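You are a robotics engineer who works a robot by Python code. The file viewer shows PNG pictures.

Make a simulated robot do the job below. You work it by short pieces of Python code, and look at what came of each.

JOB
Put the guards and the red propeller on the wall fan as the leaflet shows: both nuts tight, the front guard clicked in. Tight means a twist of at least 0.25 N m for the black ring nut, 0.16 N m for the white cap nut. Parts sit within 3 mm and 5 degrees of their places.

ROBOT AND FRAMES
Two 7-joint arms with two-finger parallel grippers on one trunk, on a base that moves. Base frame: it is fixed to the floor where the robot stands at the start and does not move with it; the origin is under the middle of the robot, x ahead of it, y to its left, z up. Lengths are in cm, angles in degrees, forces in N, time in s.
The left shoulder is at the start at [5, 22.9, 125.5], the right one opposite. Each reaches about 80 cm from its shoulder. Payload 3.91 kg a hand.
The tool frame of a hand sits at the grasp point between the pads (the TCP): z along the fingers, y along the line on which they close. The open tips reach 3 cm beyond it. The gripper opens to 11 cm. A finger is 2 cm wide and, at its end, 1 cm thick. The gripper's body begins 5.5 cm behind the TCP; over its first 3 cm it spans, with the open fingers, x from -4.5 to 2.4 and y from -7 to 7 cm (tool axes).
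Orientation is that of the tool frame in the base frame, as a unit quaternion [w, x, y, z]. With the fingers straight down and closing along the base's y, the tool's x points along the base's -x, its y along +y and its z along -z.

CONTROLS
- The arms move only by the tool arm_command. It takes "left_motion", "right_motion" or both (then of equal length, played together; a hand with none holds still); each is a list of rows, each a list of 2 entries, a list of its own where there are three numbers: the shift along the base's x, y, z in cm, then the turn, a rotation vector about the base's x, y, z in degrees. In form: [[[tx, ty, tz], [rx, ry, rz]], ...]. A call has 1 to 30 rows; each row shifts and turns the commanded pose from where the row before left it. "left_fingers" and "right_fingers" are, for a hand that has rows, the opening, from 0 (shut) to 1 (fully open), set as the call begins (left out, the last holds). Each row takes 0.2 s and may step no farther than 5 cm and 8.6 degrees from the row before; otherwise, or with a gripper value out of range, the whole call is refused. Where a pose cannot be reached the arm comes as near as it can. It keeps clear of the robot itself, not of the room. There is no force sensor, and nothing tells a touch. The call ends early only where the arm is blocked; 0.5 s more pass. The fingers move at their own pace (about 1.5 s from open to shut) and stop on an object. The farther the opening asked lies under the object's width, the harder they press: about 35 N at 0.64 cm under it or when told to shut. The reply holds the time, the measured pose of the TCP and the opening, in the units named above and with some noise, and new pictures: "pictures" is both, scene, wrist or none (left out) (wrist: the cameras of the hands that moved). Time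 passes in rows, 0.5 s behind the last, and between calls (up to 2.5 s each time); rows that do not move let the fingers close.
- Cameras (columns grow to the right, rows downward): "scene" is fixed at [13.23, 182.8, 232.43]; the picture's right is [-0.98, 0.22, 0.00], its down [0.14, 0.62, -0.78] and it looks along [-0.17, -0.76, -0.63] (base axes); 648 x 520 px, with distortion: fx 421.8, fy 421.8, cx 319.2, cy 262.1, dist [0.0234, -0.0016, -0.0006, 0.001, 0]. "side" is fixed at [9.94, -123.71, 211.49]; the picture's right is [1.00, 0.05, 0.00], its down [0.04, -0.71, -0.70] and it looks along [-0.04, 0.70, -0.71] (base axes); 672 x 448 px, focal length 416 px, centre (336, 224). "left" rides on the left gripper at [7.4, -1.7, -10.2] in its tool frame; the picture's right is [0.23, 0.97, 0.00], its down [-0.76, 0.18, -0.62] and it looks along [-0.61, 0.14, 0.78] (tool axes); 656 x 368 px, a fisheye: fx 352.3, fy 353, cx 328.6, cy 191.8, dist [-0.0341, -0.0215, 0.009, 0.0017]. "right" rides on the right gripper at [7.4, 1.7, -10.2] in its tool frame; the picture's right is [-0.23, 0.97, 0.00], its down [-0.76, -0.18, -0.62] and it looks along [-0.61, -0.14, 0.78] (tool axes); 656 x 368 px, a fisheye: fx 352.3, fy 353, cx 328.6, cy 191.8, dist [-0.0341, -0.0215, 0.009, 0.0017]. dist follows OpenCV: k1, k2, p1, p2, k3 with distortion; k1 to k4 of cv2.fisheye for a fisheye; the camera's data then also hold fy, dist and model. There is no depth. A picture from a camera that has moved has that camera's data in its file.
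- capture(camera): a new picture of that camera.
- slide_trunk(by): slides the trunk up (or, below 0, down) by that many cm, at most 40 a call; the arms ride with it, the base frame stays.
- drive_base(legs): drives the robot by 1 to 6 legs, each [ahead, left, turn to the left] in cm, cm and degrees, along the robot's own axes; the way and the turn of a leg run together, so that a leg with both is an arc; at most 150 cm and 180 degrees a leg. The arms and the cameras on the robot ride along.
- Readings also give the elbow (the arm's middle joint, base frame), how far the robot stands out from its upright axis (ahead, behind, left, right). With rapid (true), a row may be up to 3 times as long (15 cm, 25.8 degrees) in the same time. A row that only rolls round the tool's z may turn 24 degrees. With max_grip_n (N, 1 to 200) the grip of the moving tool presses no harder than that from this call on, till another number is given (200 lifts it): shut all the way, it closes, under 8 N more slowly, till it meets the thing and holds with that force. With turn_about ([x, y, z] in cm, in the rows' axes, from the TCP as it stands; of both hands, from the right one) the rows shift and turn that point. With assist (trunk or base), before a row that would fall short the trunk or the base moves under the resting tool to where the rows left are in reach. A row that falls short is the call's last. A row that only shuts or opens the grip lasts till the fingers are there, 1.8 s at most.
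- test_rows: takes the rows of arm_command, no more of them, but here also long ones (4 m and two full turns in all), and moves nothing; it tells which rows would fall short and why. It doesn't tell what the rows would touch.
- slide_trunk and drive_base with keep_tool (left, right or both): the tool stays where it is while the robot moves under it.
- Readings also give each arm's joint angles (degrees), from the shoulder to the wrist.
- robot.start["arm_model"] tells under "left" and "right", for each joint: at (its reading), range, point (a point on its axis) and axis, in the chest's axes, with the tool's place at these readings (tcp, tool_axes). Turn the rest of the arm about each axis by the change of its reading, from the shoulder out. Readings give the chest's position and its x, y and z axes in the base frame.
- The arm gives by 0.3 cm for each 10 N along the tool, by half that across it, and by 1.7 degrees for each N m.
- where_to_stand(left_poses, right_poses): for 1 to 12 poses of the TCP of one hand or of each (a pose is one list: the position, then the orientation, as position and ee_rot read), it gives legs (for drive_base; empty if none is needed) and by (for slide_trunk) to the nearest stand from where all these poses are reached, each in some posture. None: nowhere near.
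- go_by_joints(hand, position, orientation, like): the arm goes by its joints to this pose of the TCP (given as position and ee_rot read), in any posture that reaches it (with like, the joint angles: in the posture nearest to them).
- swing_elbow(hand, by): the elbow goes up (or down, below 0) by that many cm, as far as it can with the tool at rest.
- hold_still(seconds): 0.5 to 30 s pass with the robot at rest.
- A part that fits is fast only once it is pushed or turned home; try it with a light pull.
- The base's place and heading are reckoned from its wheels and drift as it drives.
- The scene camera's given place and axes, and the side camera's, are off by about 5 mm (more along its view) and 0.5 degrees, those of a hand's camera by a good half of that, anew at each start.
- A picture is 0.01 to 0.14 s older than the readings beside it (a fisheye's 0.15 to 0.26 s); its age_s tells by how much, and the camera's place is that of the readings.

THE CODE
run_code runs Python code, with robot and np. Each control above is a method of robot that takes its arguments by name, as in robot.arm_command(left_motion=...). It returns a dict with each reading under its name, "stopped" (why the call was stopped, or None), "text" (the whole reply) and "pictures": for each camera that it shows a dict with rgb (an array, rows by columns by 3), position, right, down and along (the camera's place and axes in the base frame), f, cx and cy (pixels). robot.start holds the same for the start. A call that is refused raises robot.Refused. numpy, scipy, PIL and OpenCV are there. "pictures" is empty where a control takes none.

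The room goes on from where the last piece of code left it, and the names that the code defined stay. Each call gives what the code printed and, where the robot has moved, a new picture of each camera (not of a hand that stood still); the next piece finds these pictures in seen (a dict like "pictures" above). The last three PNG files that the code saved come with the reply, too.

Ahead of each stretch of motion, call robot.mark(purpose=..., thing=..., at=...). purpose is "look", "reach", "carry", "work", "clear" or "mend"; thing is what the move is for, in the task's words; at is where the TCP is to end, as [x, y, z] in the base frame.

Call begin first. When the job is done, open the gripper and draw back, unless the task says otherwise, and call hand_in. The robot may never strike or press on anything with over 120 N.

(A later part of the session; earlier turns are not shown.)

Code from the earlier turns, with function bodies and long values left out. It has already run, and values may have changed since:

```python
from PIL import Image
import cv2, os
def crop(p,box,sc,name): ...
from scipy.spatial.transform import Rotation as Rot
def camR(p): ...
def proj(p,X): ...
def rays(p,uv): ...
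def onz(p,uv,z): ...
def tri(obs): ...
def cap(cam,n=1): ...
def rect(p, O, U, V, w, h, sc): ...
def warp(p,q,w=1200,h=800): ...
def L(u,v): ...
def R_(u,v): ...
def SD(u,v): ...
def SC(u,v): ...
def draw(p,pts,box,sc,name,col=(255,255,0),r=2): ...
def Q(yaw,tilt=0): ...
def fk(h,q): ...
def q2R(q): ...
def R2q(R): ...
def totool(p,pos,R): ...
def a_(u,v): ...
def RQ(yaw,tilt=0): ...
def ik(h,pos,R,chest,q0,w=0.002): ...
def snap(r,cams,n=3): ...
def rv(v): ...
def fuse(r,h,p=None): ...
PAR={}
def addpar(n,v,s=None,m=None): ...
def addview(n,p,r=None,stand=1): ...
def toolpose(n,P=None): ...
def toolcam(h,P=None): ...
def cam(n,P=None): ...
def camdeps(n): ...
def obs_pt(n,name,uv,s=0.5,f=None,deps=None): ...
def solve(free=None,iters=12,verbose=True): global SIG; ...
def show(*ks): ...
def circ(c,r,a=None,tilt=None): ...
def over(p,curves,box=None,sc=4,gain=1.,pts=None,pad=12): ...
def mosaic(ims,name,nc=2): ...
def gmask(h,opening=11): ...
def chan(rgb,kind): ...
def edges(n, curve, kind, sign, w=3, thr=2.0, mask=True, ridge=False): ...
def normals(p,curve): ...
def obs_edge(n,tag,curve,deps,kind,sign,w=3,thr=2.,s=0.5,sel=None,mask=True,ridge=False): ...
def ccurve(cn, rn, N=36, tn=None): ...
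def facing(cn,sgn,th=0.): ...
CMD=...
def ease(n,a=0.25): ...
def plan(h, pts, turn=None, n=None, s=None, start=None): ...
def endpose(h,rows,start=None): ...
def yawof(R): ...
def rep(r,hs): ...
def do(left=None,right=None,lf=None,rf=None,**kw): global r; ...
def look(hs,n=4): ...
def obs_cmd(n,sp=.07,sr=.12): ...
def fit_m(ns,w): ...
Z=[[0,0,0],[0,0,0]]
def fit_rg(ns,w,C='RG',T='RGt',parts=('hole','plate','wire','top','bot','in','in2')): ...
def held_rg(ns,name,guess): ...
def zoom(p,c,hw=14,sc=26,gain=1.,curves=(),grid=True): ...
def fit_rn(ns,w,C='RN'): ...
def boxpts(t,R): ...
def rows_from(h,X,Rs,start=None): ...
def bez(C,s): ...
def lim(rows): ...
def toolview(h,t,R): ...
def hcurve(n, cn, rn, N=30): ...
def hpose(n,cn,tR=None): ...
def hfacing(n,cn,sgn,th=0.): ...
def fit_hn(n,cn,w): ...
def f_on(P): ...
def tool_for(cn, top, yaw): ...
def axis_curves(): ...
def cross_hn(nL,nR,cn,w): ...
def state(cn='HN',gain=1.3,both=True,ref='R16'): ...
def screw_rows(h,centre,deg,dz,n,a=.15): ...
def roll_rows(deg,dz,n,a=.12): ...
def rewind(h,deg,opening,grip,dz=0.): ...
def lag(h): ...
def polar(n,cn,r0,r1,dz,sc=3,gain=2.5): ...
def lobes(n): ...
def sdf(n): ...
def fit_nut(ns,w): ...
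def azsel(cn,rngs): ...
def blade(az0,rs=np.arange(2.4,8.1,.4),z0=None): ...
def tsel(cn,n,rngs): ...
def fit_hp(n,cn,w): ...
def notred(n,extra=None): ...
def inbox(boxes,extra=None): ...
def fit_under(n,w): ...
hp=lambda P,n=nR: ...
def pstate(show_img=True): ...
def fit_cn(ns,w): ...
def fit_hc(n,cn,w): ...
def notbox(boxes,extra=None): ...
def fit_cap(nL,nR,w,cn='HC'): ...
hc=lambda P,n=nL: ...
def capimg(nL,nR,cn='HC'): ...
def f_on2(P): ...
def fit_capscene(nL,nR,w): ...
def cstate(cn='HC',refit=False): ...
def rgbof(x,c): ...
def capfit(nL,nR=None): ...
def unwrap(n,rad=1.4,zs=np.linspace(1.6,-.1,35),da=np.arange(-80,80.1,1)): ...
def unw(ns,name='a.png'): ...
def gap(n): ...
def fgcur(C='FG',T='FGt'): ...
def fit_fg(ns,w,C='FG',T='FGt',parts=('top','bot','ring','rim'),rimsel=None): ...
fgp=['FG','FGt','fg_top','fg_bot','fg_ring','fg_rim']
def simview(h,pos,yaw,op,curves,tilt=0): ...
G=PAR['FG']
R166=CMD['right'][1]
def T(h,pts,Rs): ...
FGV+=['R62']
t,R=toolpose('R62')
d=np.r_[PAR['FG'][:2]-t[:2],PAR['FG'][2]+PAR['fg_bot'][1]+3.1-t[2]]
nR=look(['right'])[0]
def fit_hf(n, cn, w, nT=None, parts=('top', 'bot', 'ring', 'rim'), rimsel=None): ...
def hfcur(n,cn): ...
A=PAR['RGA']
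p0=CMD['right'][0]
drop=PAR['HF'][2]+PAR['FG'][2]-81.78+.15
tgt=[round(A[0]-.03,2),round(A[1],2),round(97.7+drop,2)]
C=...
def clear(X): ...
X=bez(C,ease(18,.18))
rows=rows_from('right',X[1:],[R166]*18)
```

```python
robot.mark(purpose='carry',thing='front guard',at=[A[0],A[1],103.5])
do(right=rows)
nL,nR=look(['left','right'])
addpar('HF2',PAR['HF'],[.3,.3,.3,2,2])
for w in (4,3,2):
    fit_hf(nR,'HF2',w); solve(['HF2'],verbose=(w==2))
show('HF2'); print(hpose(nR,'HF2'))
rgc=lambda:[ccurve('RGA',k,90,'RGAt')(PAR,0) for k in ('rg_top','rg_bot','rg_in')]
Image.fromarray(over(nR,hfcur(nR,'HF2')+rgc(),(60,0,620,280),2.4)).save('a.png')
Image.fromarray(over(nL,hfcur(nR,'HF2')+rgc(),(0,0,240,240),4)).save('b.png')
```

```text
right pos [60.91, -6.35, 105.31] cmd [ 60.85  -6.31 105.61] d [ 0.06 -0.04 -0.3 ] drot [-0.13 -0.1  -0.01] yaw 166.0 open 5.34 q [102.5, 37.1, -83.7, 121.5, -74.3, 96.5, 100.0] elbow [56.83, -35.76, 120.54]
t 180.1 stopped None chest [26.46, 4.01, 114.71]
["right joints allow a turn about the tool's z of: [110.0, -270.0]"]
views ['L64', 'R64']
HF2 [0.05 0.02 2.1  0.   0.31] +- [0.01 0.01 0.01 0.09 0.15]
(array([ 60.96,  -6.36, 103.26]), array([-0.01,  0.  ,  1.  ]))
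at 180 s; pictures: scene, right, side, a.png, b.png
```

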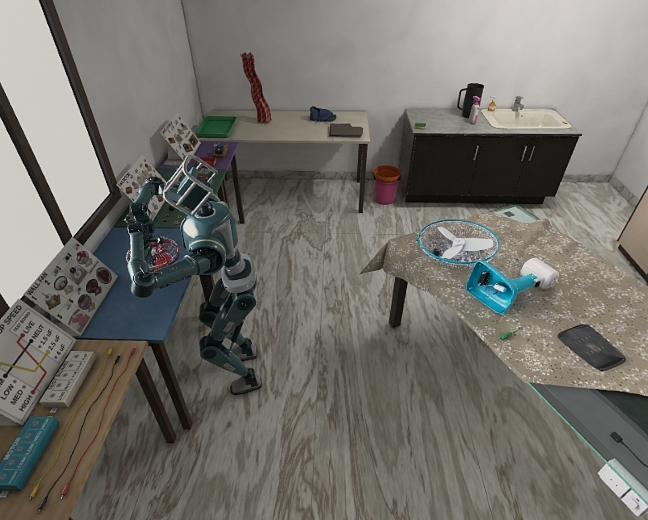

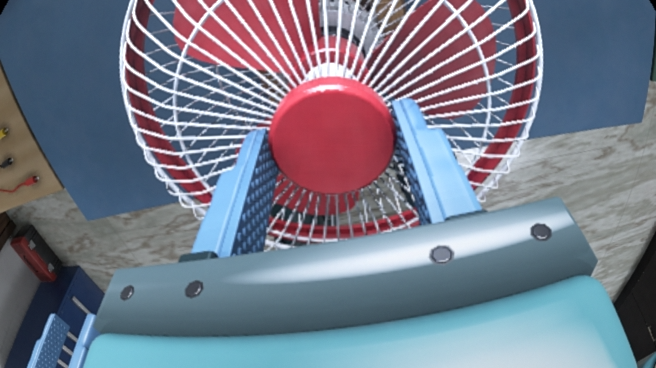

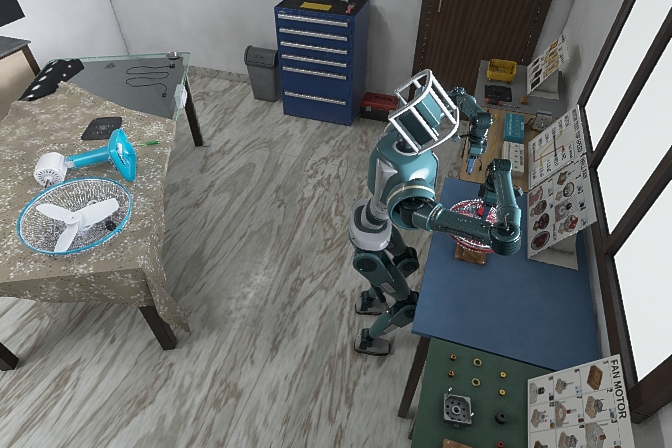

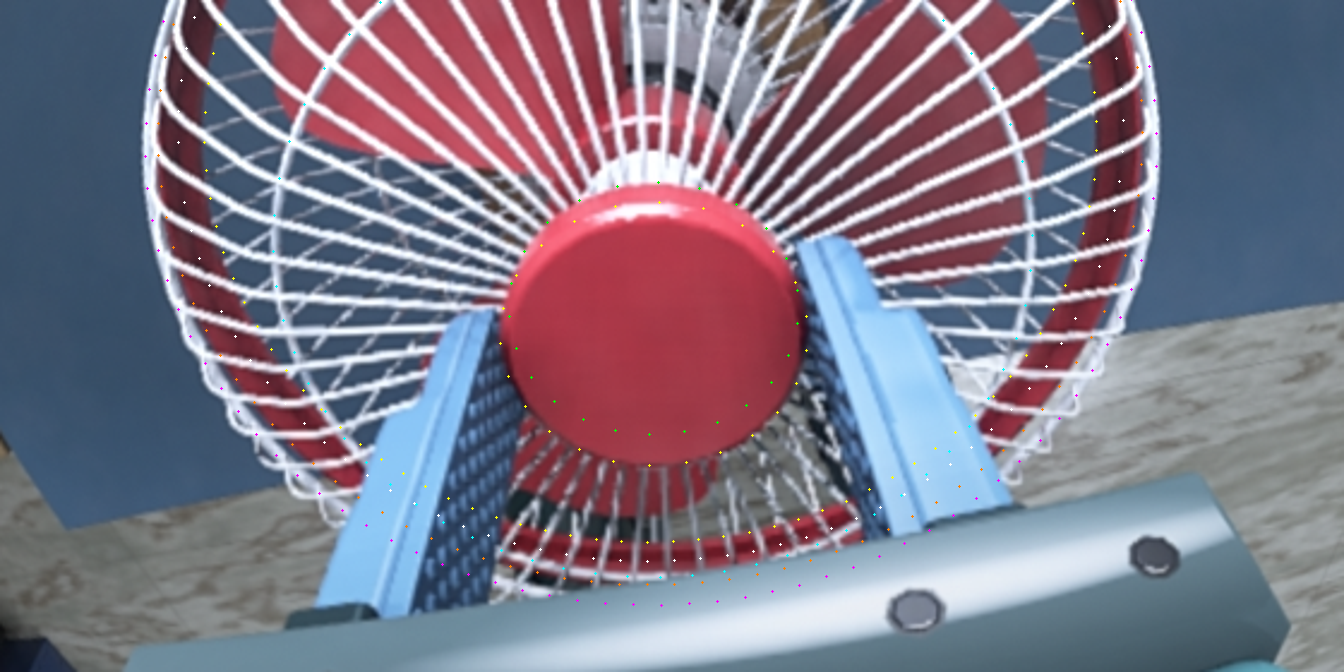

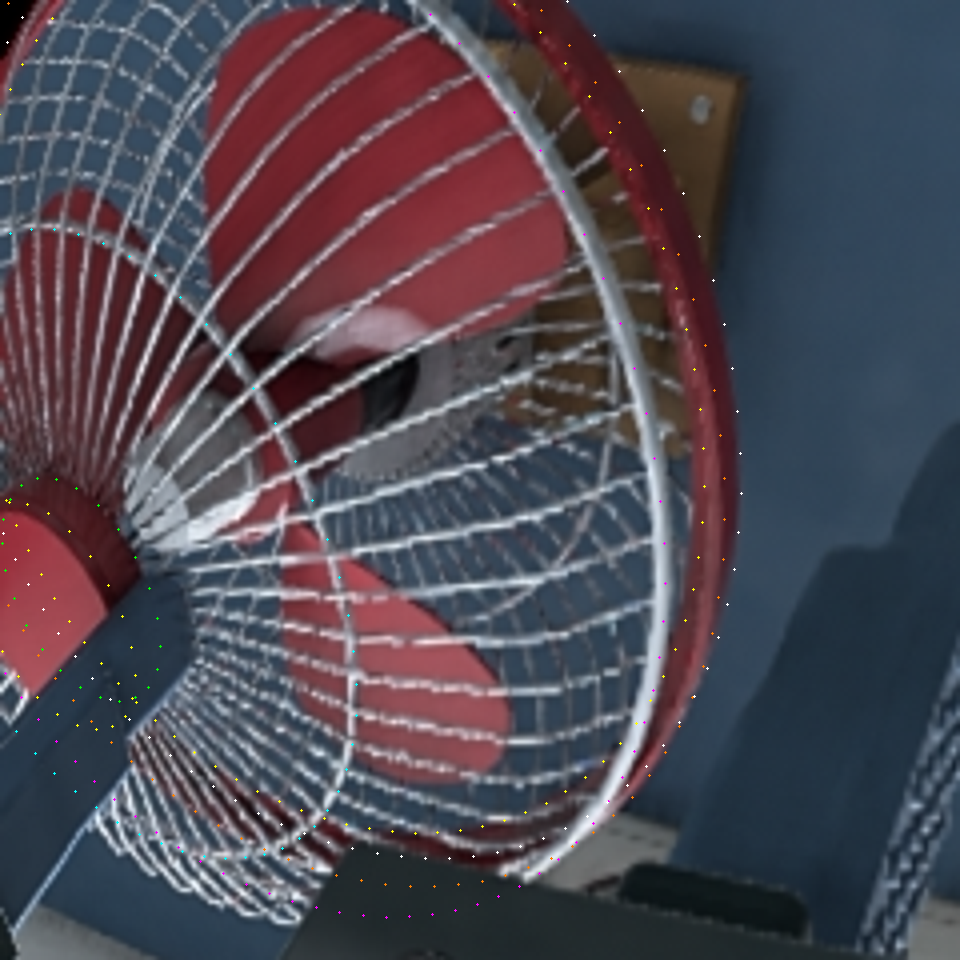

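```python
def fgstate(nL,nR,cn,ws=(4,3,2,2),img=True):
    for w in ws:
        obs_edge(nR,'rg_in',ccurve('RGA','rg_in',180,'RGAt'),['RGA','RGAt','rg_in'],'red',1,w,thr=10,s=.8,sel=facing('RGA',-1,.05))
        obs_edge(nL,'rg_bot',ccurve('RGA','rg_bot',120,'RGAt'),['RGA','RGAt','rg_bot'],'red',-1,w,sel=inbox([(60,0,240,160)],facing('RGA',1,.1)),thr=5)
        obs_edge(nL,'n_bot',ccurve('NUT','rn_bot',48),['NUT','rn_bot'],'lum',1,w,sel=notred(nL,facing('NUT',1,.05)),s=.8,thr=8)
        fit_hf(nR,cn,w)
        fit_hf(nL,cn,w,nR,('ring','rim'),rimsel=inbox([(60,0,240,220)],hfacing(nR,cn,1,0)))
        solve([cn,'v_'+nL,'v_'+nR],verbose=False)
    solve([cn,'v_'+nL,'v_'+nR])
    top,ax=hpose(nR,cn); c=top+PAR['fg_rim'][1]*ax; t,R=toolpose(nR)
    Ar=PAR['RGA']+rv([*PAR['RGAt'],0])@np.array([0,0,5.])
    print(cn,PAR[cn],'rim centre',c,'off',(c-Ar)[:2],'axis deg',np.degrees(ax[:2]),'rear axis',np.degrees((rv([*PAR['RGAt'],0])@[0,0,1])[:2]))
    print('tool-cmd',t-CMD['right'][0],np.degrees(Rot.from_matrix(R@CMD['right'][1].T).as_rotvec()),'sig',SIG['v_'+nR][:3],'vL',PAR['v_'+nL],'vR',PAR['v_'+nR])
    if img:
        Image.fromarray(over(nR,hfcur(nR,cn)[2:]+rgc(),(90,0,580,260),2.6)).save('a.png')
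        Image.fromarray(over(nL,hfcur(nR,cn)[2:]+rgc(),(0,0,240,240),4)).save('b.png')
    return c,ax
c,ax=fgstate(nL,nR,'HF2')
```

```text
HF2 [0.05 0.03 2.1  0.04 0.3 ] rim centre [60.95 -6.44 97.94] off [ 0.07 -0.14] axis deg [-0.33  0.13] rear axis [-0.09  0.07]
tool-cmd [ 0.02 -0.08 -0.29] [-0.09 -0.04 -0.04] sig [0.02 0.02 0.01] vL [ 0.01  0.08  0.01  0.01 -0.    0.01] vR [-0.04 -0.06 -0.04  0.03  0.04  0.  ]
at 180 s; pictures: a.png, b.png
```

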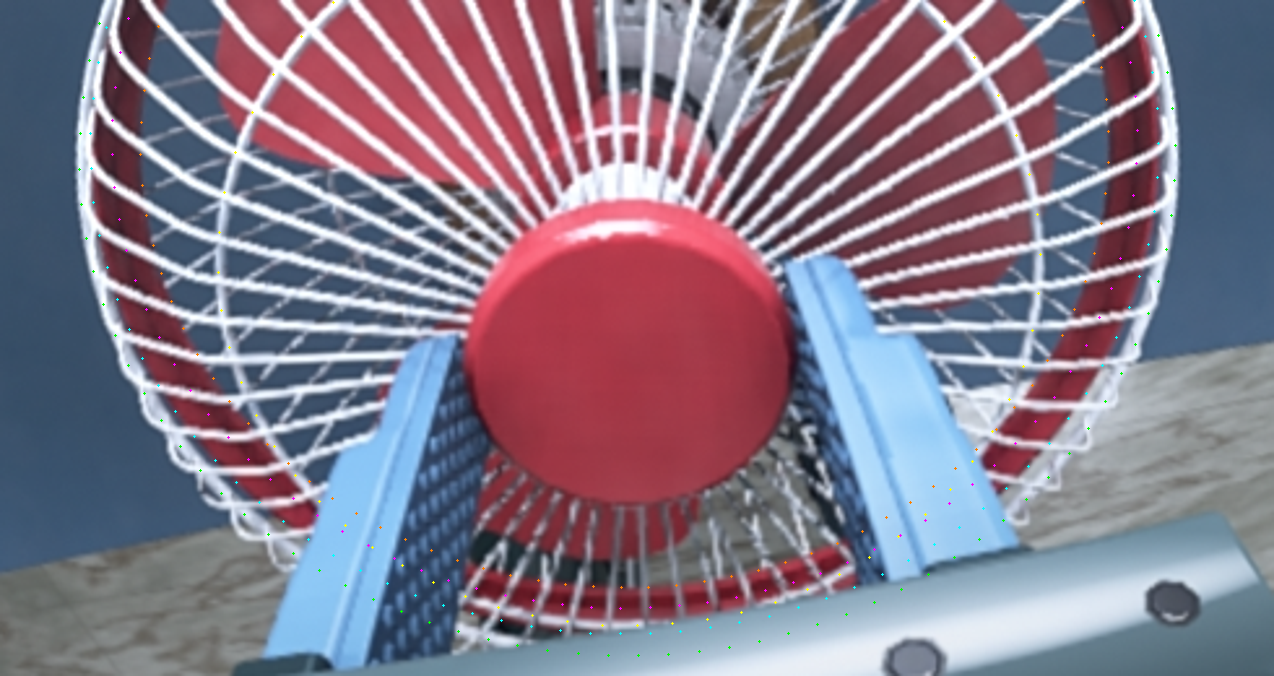

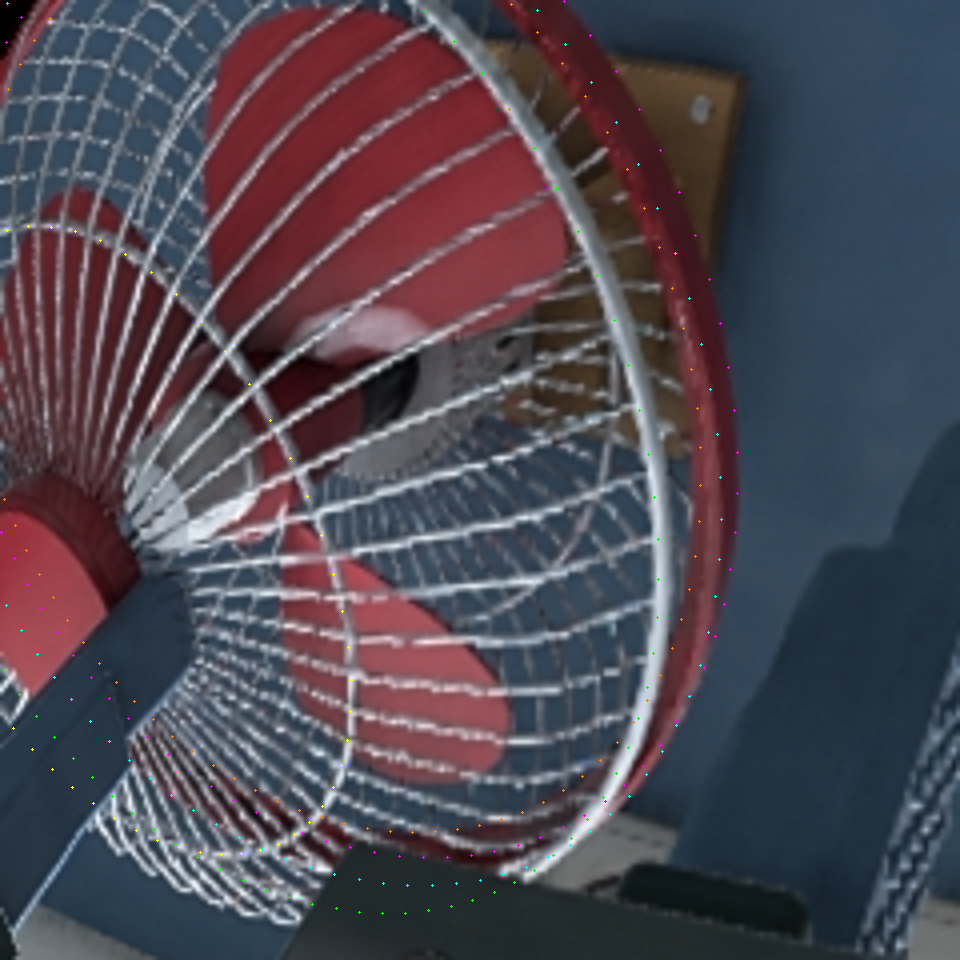

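```python
rows=[[[-.04,.14,-.55],[0.06,.24,0]],[[0,0,-.6],[0,0,0]],[[0,0,-.45],[0,0,0]],[[0,0,-.25],[0,0,0]],[[0,0,-.1],[0,0,0]]]
do(right=rows)
nL,nR=look(['left','right'])
addpar('HF3',PAR['HF2'],[.3,.3,.3,2,2])
c,ax=fgstate(nL,nR,'HF3')
```

```text
right pos [60.85, -6.24, 103.61] cmd [ 60.81  -6.17 103.66] d [ 0.04 -0.07 -0.05] drot [-0.43 -0.43 -0.01] yaw 166.0 open 5.34 q [100.6, 37.0, -85.2, 122.5, -76.9, 95.1, 100.6] elbow [57.14, -35.76, 119.45]
t 181.5 stopped None chest [26.46, 4.01, 114.7]
["right joints allow a turn about the tool's z of: [70.0, -270.0]"]
views ['L65', 'R65']
HF3 [ 0.08  0.06  2.08  0.39 -0.34] rim centre [60.98 -6.32 96.13] off [ 0.11 -0.02] axis deg [ 0.07 -0.3 ] rear axis [-0.09  0.07]
tool-cmd [ 0.11 -0.1  -0.16] [-0.23 -0.41  0.01] sig [0.02 0.02 0.01] vL [ 0.04  0.02 -0.02 -0.03 -0.03  0.02] vR [ 0.07  0.01 -0.12  0.21 -0.01 -0.  ]
at 181 s; pictures: scene, right, side, a.png, b.png
```

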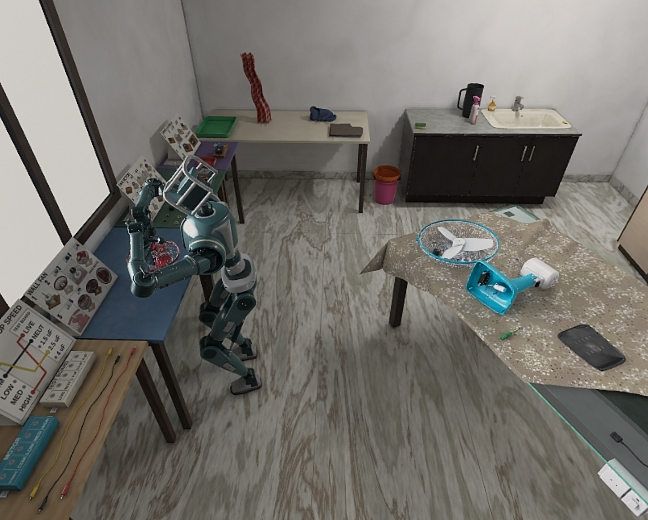

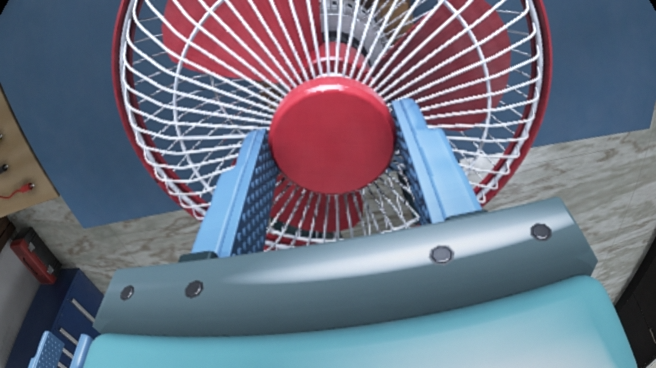

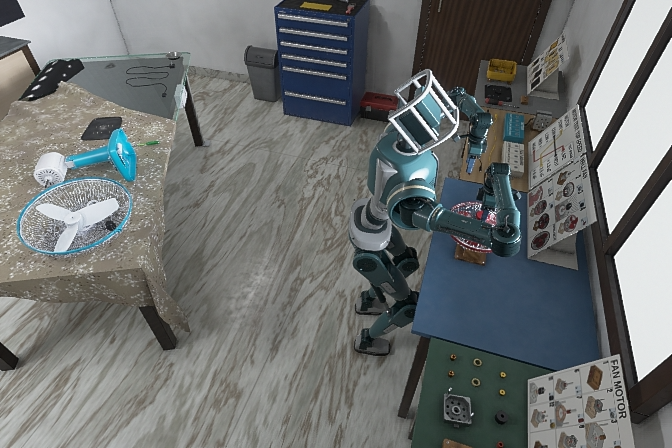

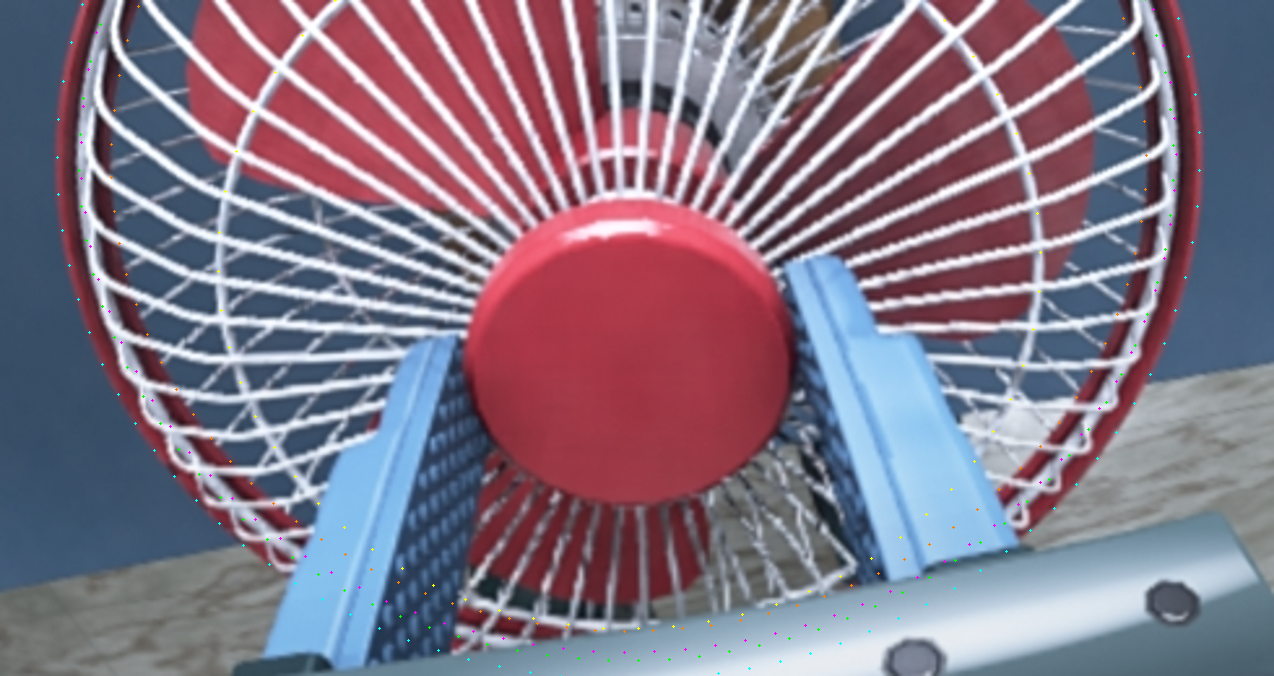

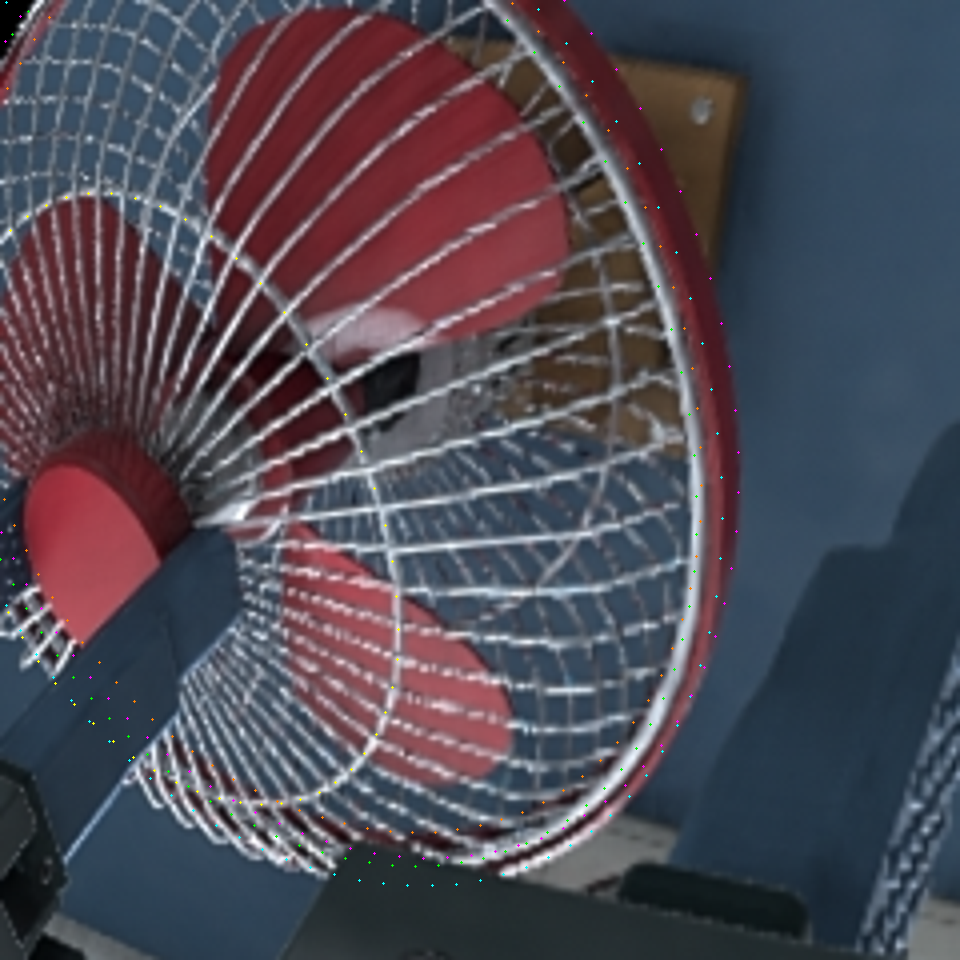

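```python
def fgstate(nL,nR,cn,ws=(4,3,2,2),img=True):
    for w in ws:
        obs_edge(nR,'rg_in',ccurve('RGA','rg_in',180,'RGAt'),['RGA','RGAt','rg_in'],'red',1,w,thr=10,s=1.5,sel=facing('RGA',-1,.05))
        obs_edge(nR,'rg_top',ccurve('RGA','rg_top',180,'RGAt'),['RGA','RGAt','rg_top'],'red',-1,w,thr=10,s=.6,sel=inbox([(0,0,656,175)],facing('RGA',-1,.05)))
        obs_edge(nL,'rg_bot',ccurve('RGA','rg_bot',120,'RGAt'),['RGA','RGAt','rg_bot'],'red',-1,w,sel=inbox([(60,0,240,160)],facing('RGA',1,.1)),thr=5)
        obs_edge(nL,'n_bot',ccurve('NUT','rn_bot',48),['NUT','rn_bot'],'lum',1,w,sel=notred(nL,facing('NUT',1,.05)),s=.8,thr=8)
        fit_hf(nR,cn,w)
        fit_hf(nL,cn,w,nR,('ring',))
        solve([cn,'v_'+nL,'v_'+nR],verbose=False)
    solve([cn,'v_'+nL,'v_'+nR])
    top,ax=hpose(nR,cn); c=top+PAR['fg_rim'][1]*ax; t,R=toolpose(nR)
    Ar=PAR['RGA']+rv([*PAR['RGAt'],0])@np.array([0,0,5.])
    print(cn,PAR[cn],'rim centre',c,'off',(c-Ar)[:2],'axis deg',np.degrees(ax[:2]))
    print('tool-cmd',t-CMD['right'][0],np.degrees(Rot.from_matrix(R@CMD['right'][1].T).as_rotvec()),'sig',SIG['v_'+nR][:3],'vL',PAR['v_'+nL],'vR',PAR['v_'+nR])
    if img:
        Image.fromarray(over(nR,hfcur(nR,cn)[2:]+rgc(),(90,0,580,260),2.6)).save('a.png')
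        Image.fromarray(over(nL,hfcur(nR,cn)[2:]+rgc(),(0,0,240,240),4)).save('b.png')
    return c,ax
c,ax=fgstate('L65','R65','HF3',img=False)
robot.mark(purpose='work',thing='front guard',at=[A[0],A[1],103.3])
do(right=[[[0,0,-.2],[0,0,0]],[[0,0,-.25],[0,0,0]],[[0,0,-.2],[0,0,0]],[[0,0,-.1],[0,0,0]]],rf=0,max_grip_n=32)
nL,nR=look(['left','right'])
addpar('HF4',PAR['HF3'],[.3,.3,.3,2,2])
c,ax=fgstate(nL,nR,'HF4')
```

```text
HF3 [ 0.09  0.07  2.08  0.44 -0.37] rim centre [60.95 -6.31 96.11] off [ 0.07 -0.01] axis deg [ 0.12 -0.38]
tool-cmd [ 0.08 -0.09 -0.2 ] [-0.19 -0.37  0.01] sig [0.02 0.02 0.01] vL [ 0.02  0.01 -0.04 -0.02 -0.01  0.02] vR [ 0.04  0.02 -0.15  0.24  0.03 -0.  ]
right pos [60.91, -6.28, 103.36] cmd [ 60.81  -6.17 102.91] d [ 0.1  -0.11  0.45] drot [-0.17 -0.23 -0.01] yaw 166.0 open 5.3 q [100.3, 37.1, -85.3, 122.4, -77.1, 95.0, 100.4] elbow [56.95, -35.59, 119.38]
t 182.3 stopped None chest [26.41, 4.0, 114.71]
["right joints allow a turn about the tool's z of: [70.0, -270.0]"]
views ['L66', 'R66']
HF4 [0.05 0.03 2.1  0.16 0.19] rim centre [60.95 -6.34 95.98] off [ 0.07 -0.04] axis deg [-0.18  0.07]
tool-cmd [ 0.08 -0.11  0.45] [-0.24 -0.2   0.01] sig [0.02 0.02 0.01] vL [ 0.05  0.04  0.01 -0.01 -0.02  0.03] vR [ 0.01  0.03 -0.04 -0.01  0.03  0.  ]
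at 182 s; pictures: scene, side, a.png, b.png
```

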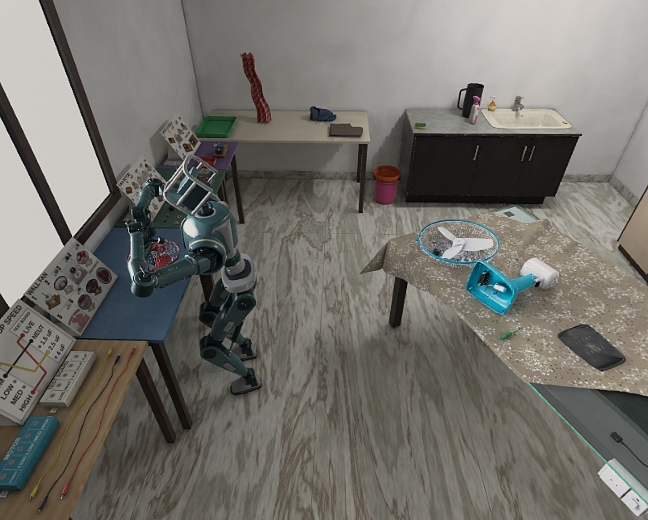

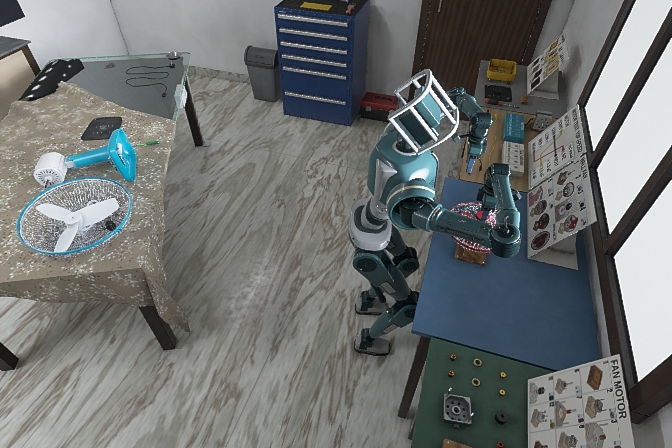

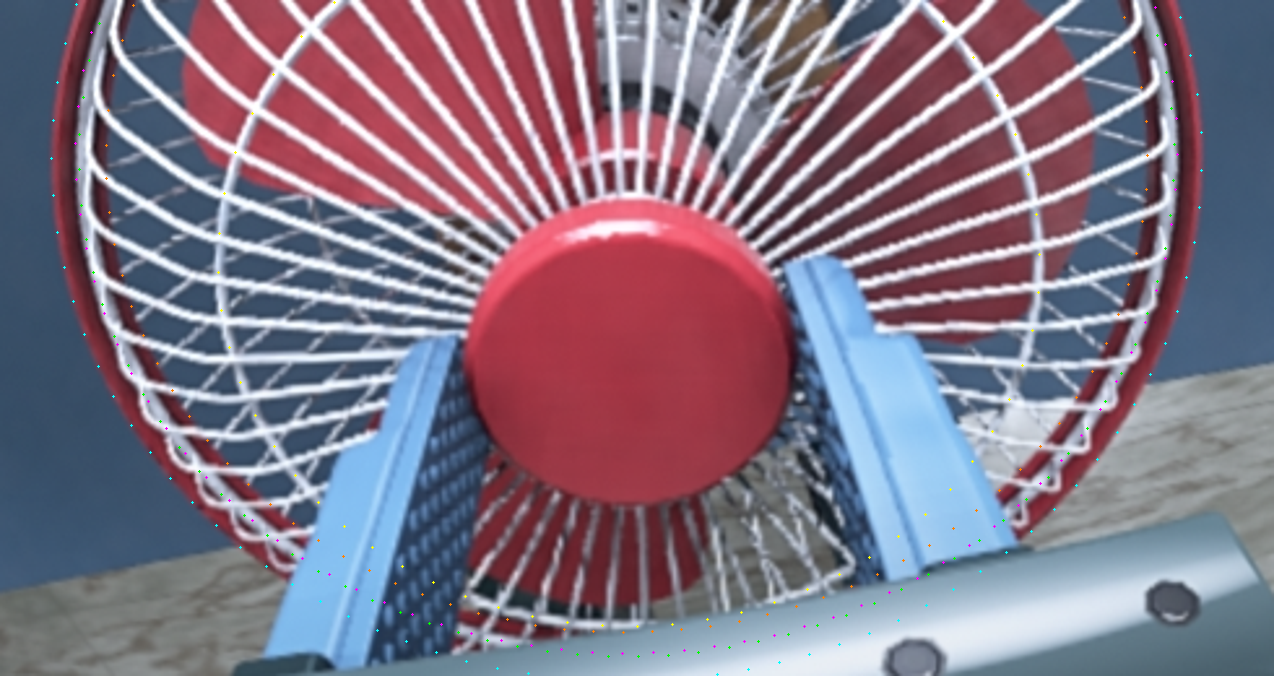

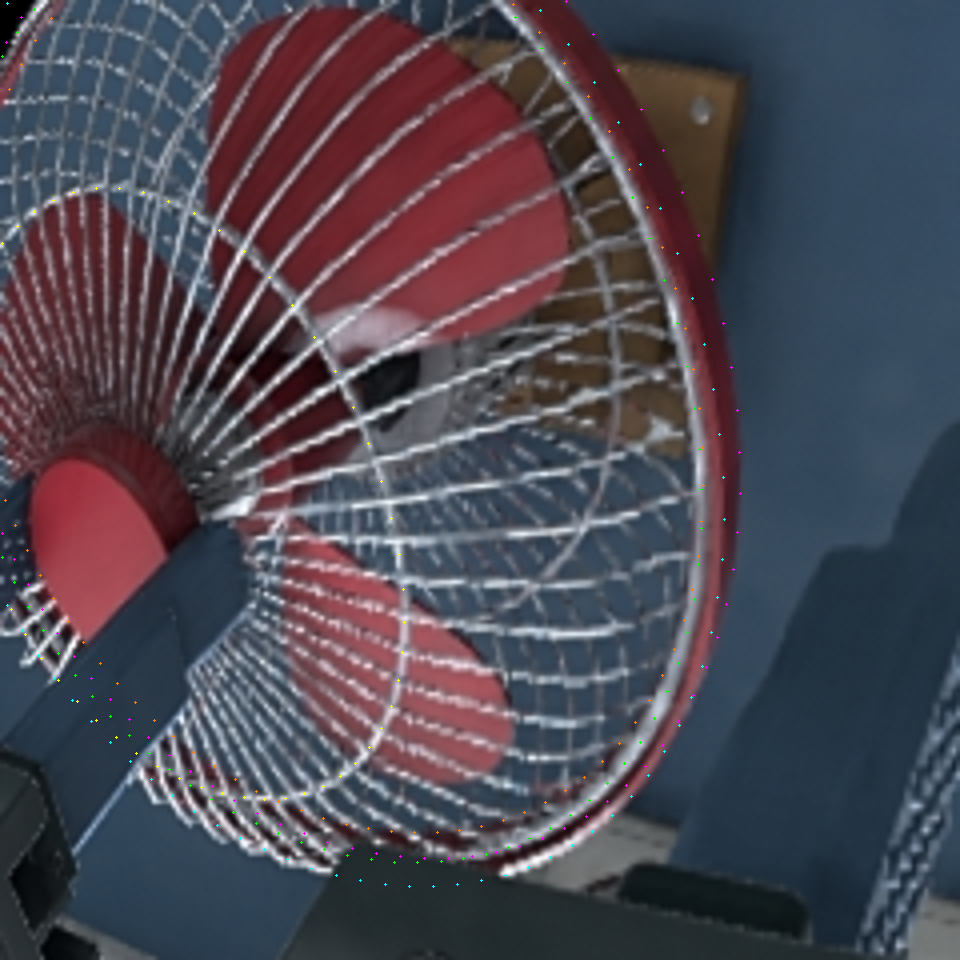

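```python
do(right=[[[0,0,-.25],[0,0,0]],[[0,0,-.2],[0,0,0]]])
nL,nR=look(['left','right'])
addpar('HF5',PAR['HF4'],[.3,.3,.3,2,2])
c,ax=fgstate(nL,nR,'HF5',img=False)
def badge(n):
    a=cam(n)['rgb'].astype(float); m=np.zeros(a.shape[:2],bool); m[105:165,0:48]=True
    return a[...,0]
mosaic([zoom(n,(50,125),hw=45,sc=6,gain=1.2) for n in ('L65','L66',nL)],'a.png',3)
```

```text
right pos [60.91, -6.28, 103.35] cmd [ 60.81  -6.17 102.46] d [ 0.1  -0.11  0.89] drot [-0.19 -0.34 -0.01] yaw 166.0 open 5.3 q [100.2, 37.2, -85.2, 122.4, -77.2, 95.0, 100.3] elbow [57.15, -36.08, 119.53]
t 182.9 stopped None chest [26.36, 4.05, 114.72]
["right joints allow a turn about the tool's z of: [70.0, -270.0]"]
views ['L67', 'R67']
HF5 [0.05 0.03 2.1  0.16 0.16] rim centre [60.94 -6.34 95.98] off [ 0.06 -0.04] axis deg [-0.24  0.09]
tool-cmd [ 0.06 -0.11  0.9 ] [-0.27 -0.28  0.02] sig [0.02 0.02 0.01] vL [ 0.04 -0.    0.01 -0.01 -0.01  0.02] vR [ 0.    0.03 -0.03 -0.01  0.03  0.  ]
at 183 s; pictures: scene, side, a.png
```

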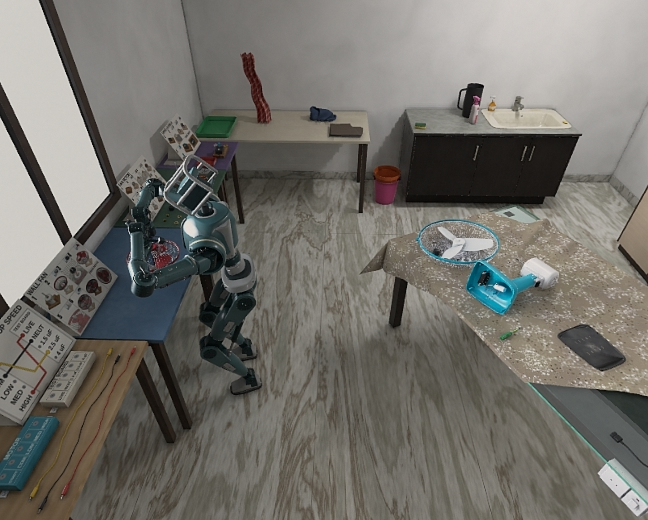

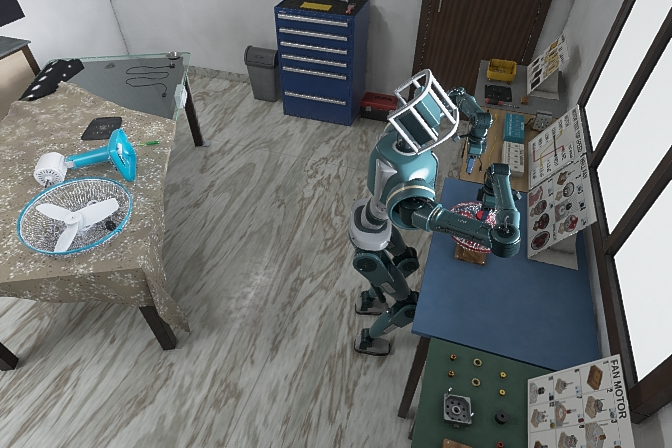

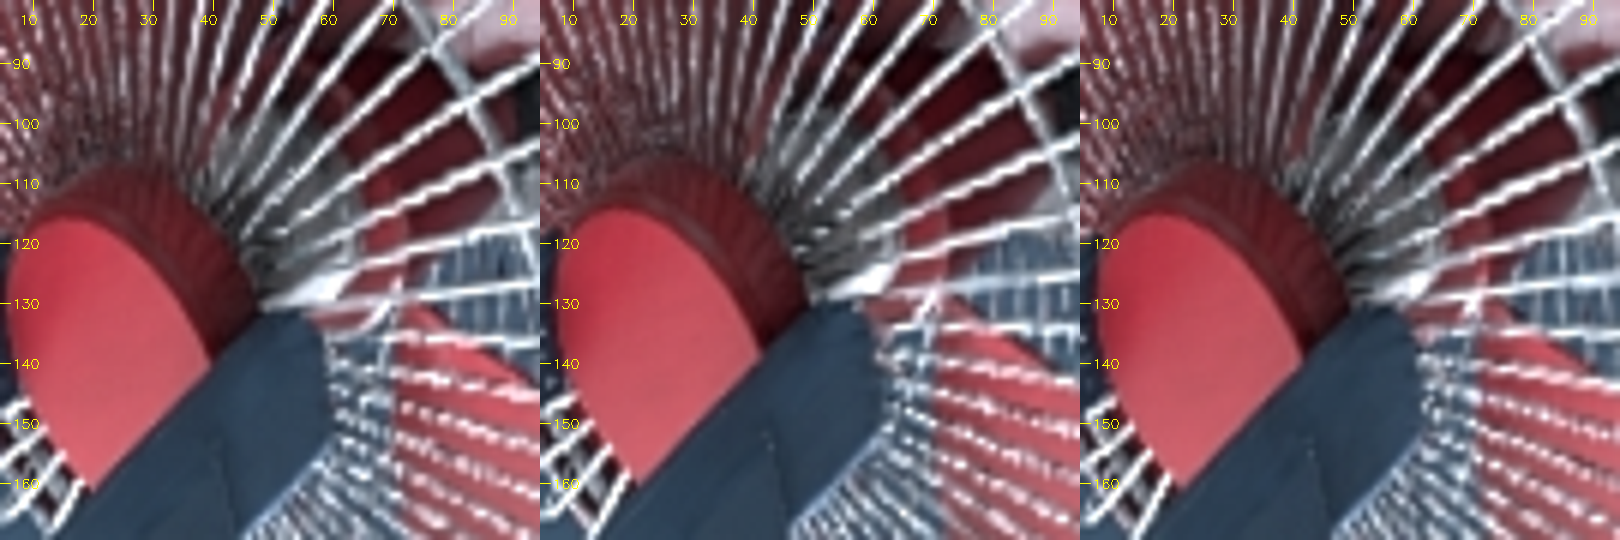

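```python
robot.mark(purpose='work',thing='front guard',at=[A[0],A[1],103.4])
do(right=[[[0,0,-0+.45],[0,0,0]],[[0,0,.5],[0,0,0]],[[0,0,.3],[0,0,0]],[[0,0,.2],[0,0,0]],Z])
nL,nR=look(['left','right'])
addpar('HF6',PAR['HF5'],[.3,.3,.3,2,2])
c,ax=fgstate(nL,nR,'HF6',img=False)
mosaic([zoom(n,(50,125),hw=45,sc=6,gain=1.2) for n in ('L65','L67',nL)],'a.png',3)
```

```text
right pos [60.92, -6.28, 103.35] cmd [ 60.81  -6.17 103.91] d [ 0.11 -0.11 -0.56] drot [-0.17 -0.23 -0.01] yaw 166.0 open 5.3 q [100.4, 37.0, -85.1, 122.4, -76.9, 95.1, 100.6] elbow [57.1, -35.87, 119.39]
t 184.0 stopped None chest [26.51, 3.91, 114.71]
["right joints allow a turn about the tool's z of: [70.0, -270.0]"]
views ['L68', 'R68']
HF6 [0.06 0.03 2.1  0.14 0.24] rim centre [60.95 -6.34 95.98] off [ 0.07 -0.04] axis deg [-0.18  0.1 ]
tool-cmd [ 0.08 -0.12 -0.55] [-0.24 -0.15  0.02] sig [0.02 0.02 0.01] vL [ 0.    0.03 -0.02  0.01 -0.    0.  ] vR [ 0.    0.03 -0.03 -0.01  0.03  0.  ]
at 184 s; pictures: scene, side, a.png
```

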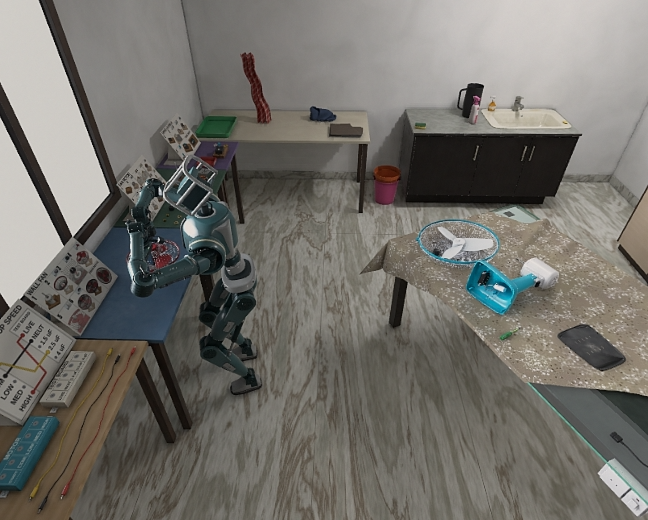

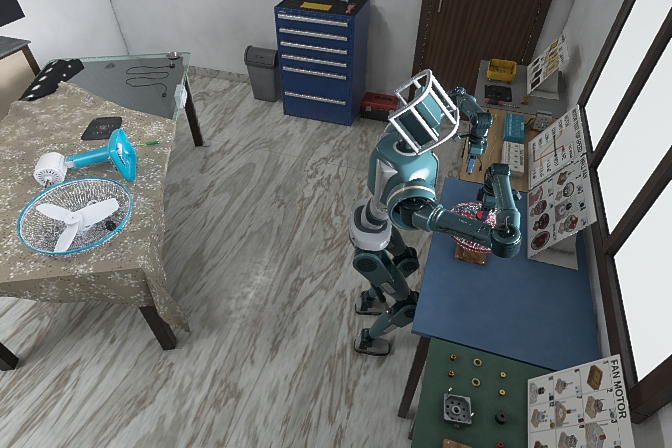

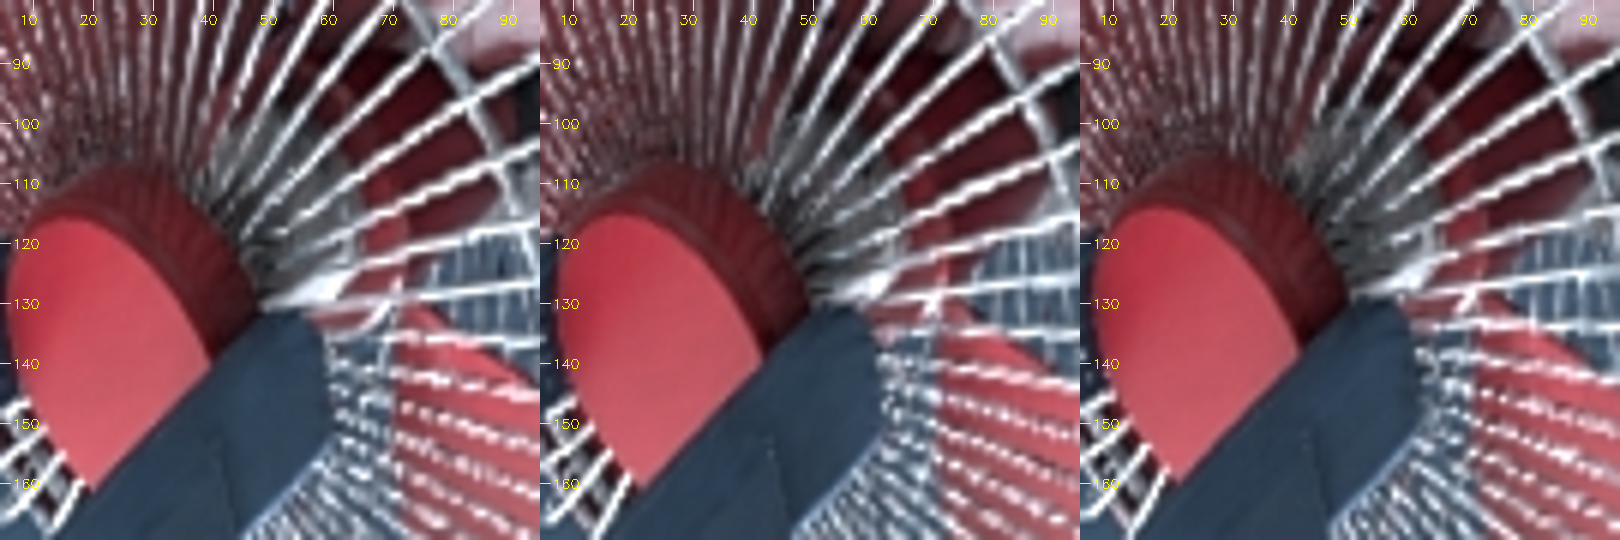

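```python
tgt=[58,-30,110]
robot.mark(purpose='clear',thing='front guard',at=tgt)
p0=CMD['right'][0]
X=bez(np.array([p0-[0,0,.3],[p0[0],p0[1],109.5],[p0[0],p0[1]-1,111],tgt]),ease(11))
rows=[[[0,0,-.3],[0,0,0]],Z,Z]+rows_from('right',X[1:],[CMD['right'][1]]*11,start=[X[0],CMD['right'][1]]); print(lim(rows)); print(X.round(1))
do(right=rows,rf=8)
nL,nR=look(['left','right'])
addpar('FGE',[A[0],A[1],101.26],.5); addpar('FGEt',[0,0],2)
for w in (4,3,2,2):
    obs_edge(nL,'rg_bot',ccurve('RGA','rg_bot',120,'RGAt'),['RGA','RGAt','rg_bot'],'red',-1,w,sel=inbox([(60,0,240,160)],facing('RGA',1,.1)),thr=5)
    obs_edge(nR,'rg_bot',ccurve('RGA','rg_bot',120,'RGAt'),['RGA','RGAt','rg_bot'],'red',-1,w,sel=inbox([(0,0,260,165)],facing('RGA',1,.1)),thr=5)
    fit_fg([nL,nR],w,'FGE','FGEt',('top','bot','ring'))
    solve(['FGE','FGEt','v_'+nL,'v_'+nR],verbose=False)
show('FGE','FGEt'); print('rim z',PAR['FGE'][2]+PAR['fg_rim'][1],'rear',PAR['RGA'])
mosaic([over(nL,[],(0,0,250,250),2.7),over(nR,[],(0,10,270,260),2.7)],'a.png',2)
```

```text
(np.float64(3.31), np.float64(0.0))
[[ 60.8  -6.2 103.6]
 [ 60.8  -6.2 104.4]
 [ 60.8  -6.4 106.3]
 [ 60.6  -8.1 108.7]
 [ 60.3 -11.2 109.8]
 [ 59.9 -14.4 110.2]
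 [ 59.5 -17.7 110.3]
 [ 59.1 -21.  110.3]
 [ 58.7 -24.3 110.2]
 [ 58.3 -27.3 110.1]
 [ 58.1 -29.2 110. ]
 [ 58.  -30.  110. ]]
right pos [57.88, -29.8, 109.74] cmd [ 58. -30. 110.] d [-0.12  0.2  -0.26] drot [ 0.07 -0.14  0.22] yaw 166.2 open 8.0 q [103.8, 80.6, -74.2, 124.4, -70.3, 112.5, 62.2] elbow [38.15, -49.04, 116.73]
t 187.3 stopped None chest [26.53, 4.1, 114.42]
["right joints allow a turn about the tool's z of: [110.0, -230.0]"]
views ['L69', 'R69']
FGE [ 60.89  -6.32 101.3 ] +- [0.02 0.03 0.03]
FGEt [-0.11 -0.03] +- [0.17 0.18]
rim z 96.0159019151391 rear [60.88 -6.31 91.04]
at 187 s; pictures: scene, right, side, a.png
```

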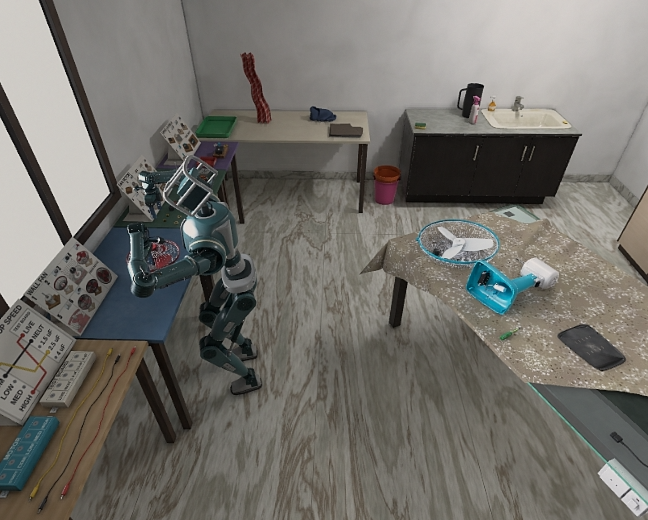

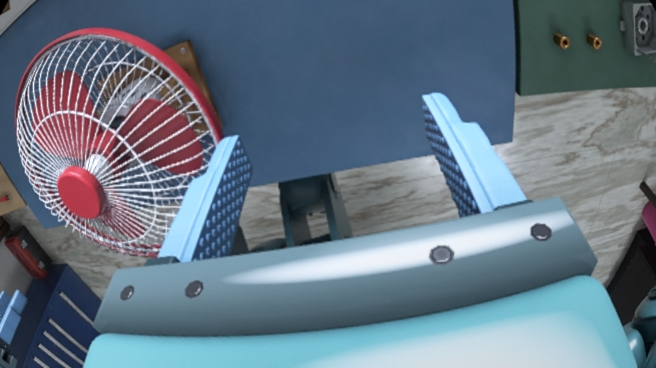

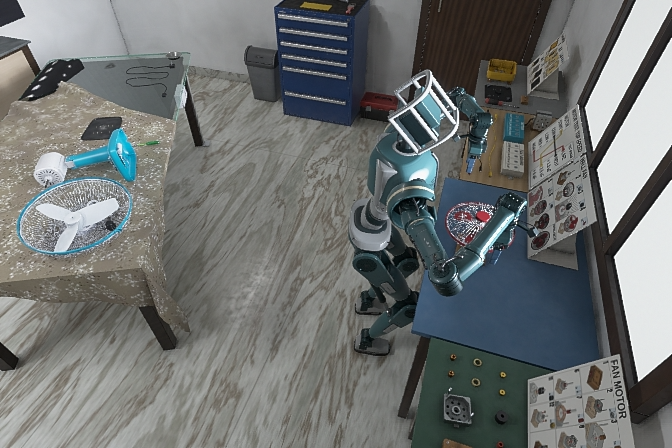

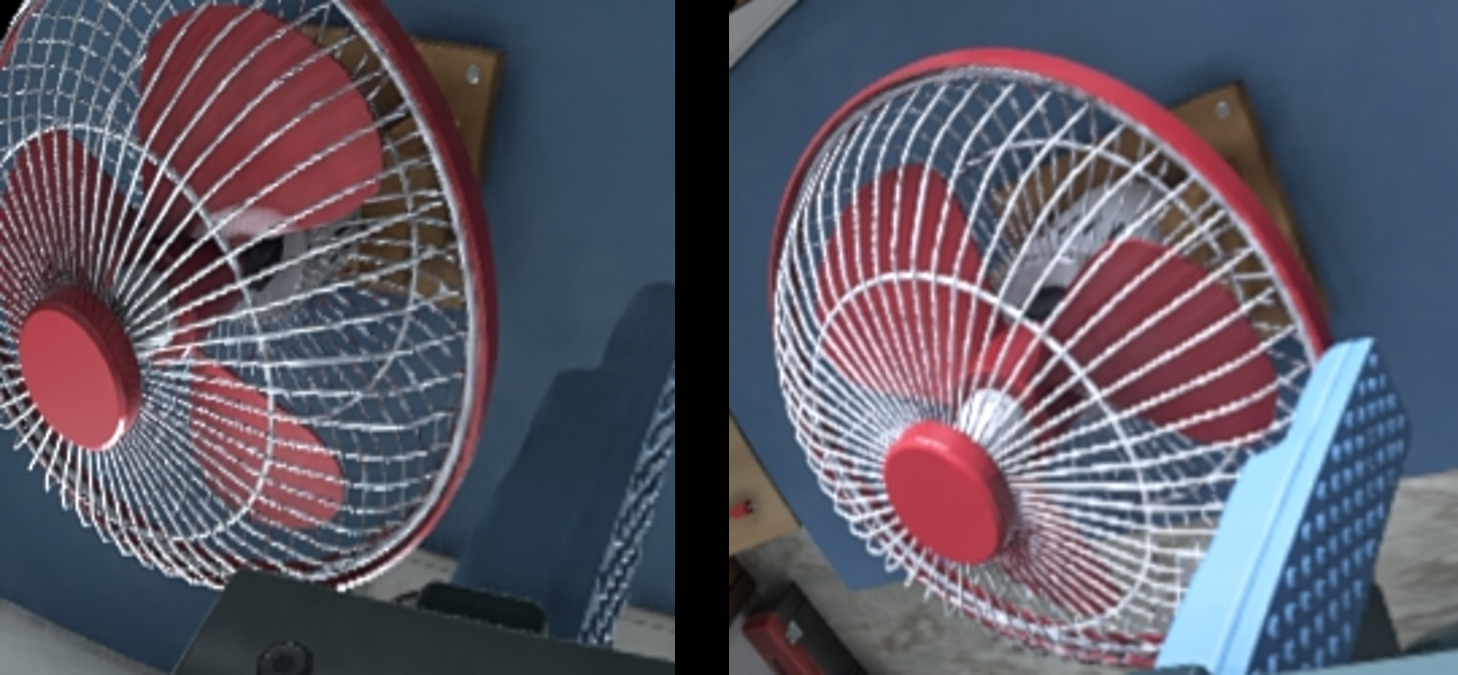

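```python
a=[robot.start['pictures'][c]['rgb'] for c in ('scene','side')]; b=[seen[c]['rgb'] for c in ('scene','side')]
def cr(x,box,s): return cv2.resize(x[box[1]:box[3],box[0]:box[2]],None,fx=s,fy=s,interpolation=cv2.INTER_CUBIC)
mosaic([cr(a[0],(0,90,290,480),1.5),cr(b[0],(0,90,290,480),1.5)],'a.png',2)
mosaic([cr(a[1],(380,30,640,448),1.7),cr(b[1],(380,30,640,448),1.7)],'b.png',2)
```

```text
at 187 s; pictures: a.png, b.png
```

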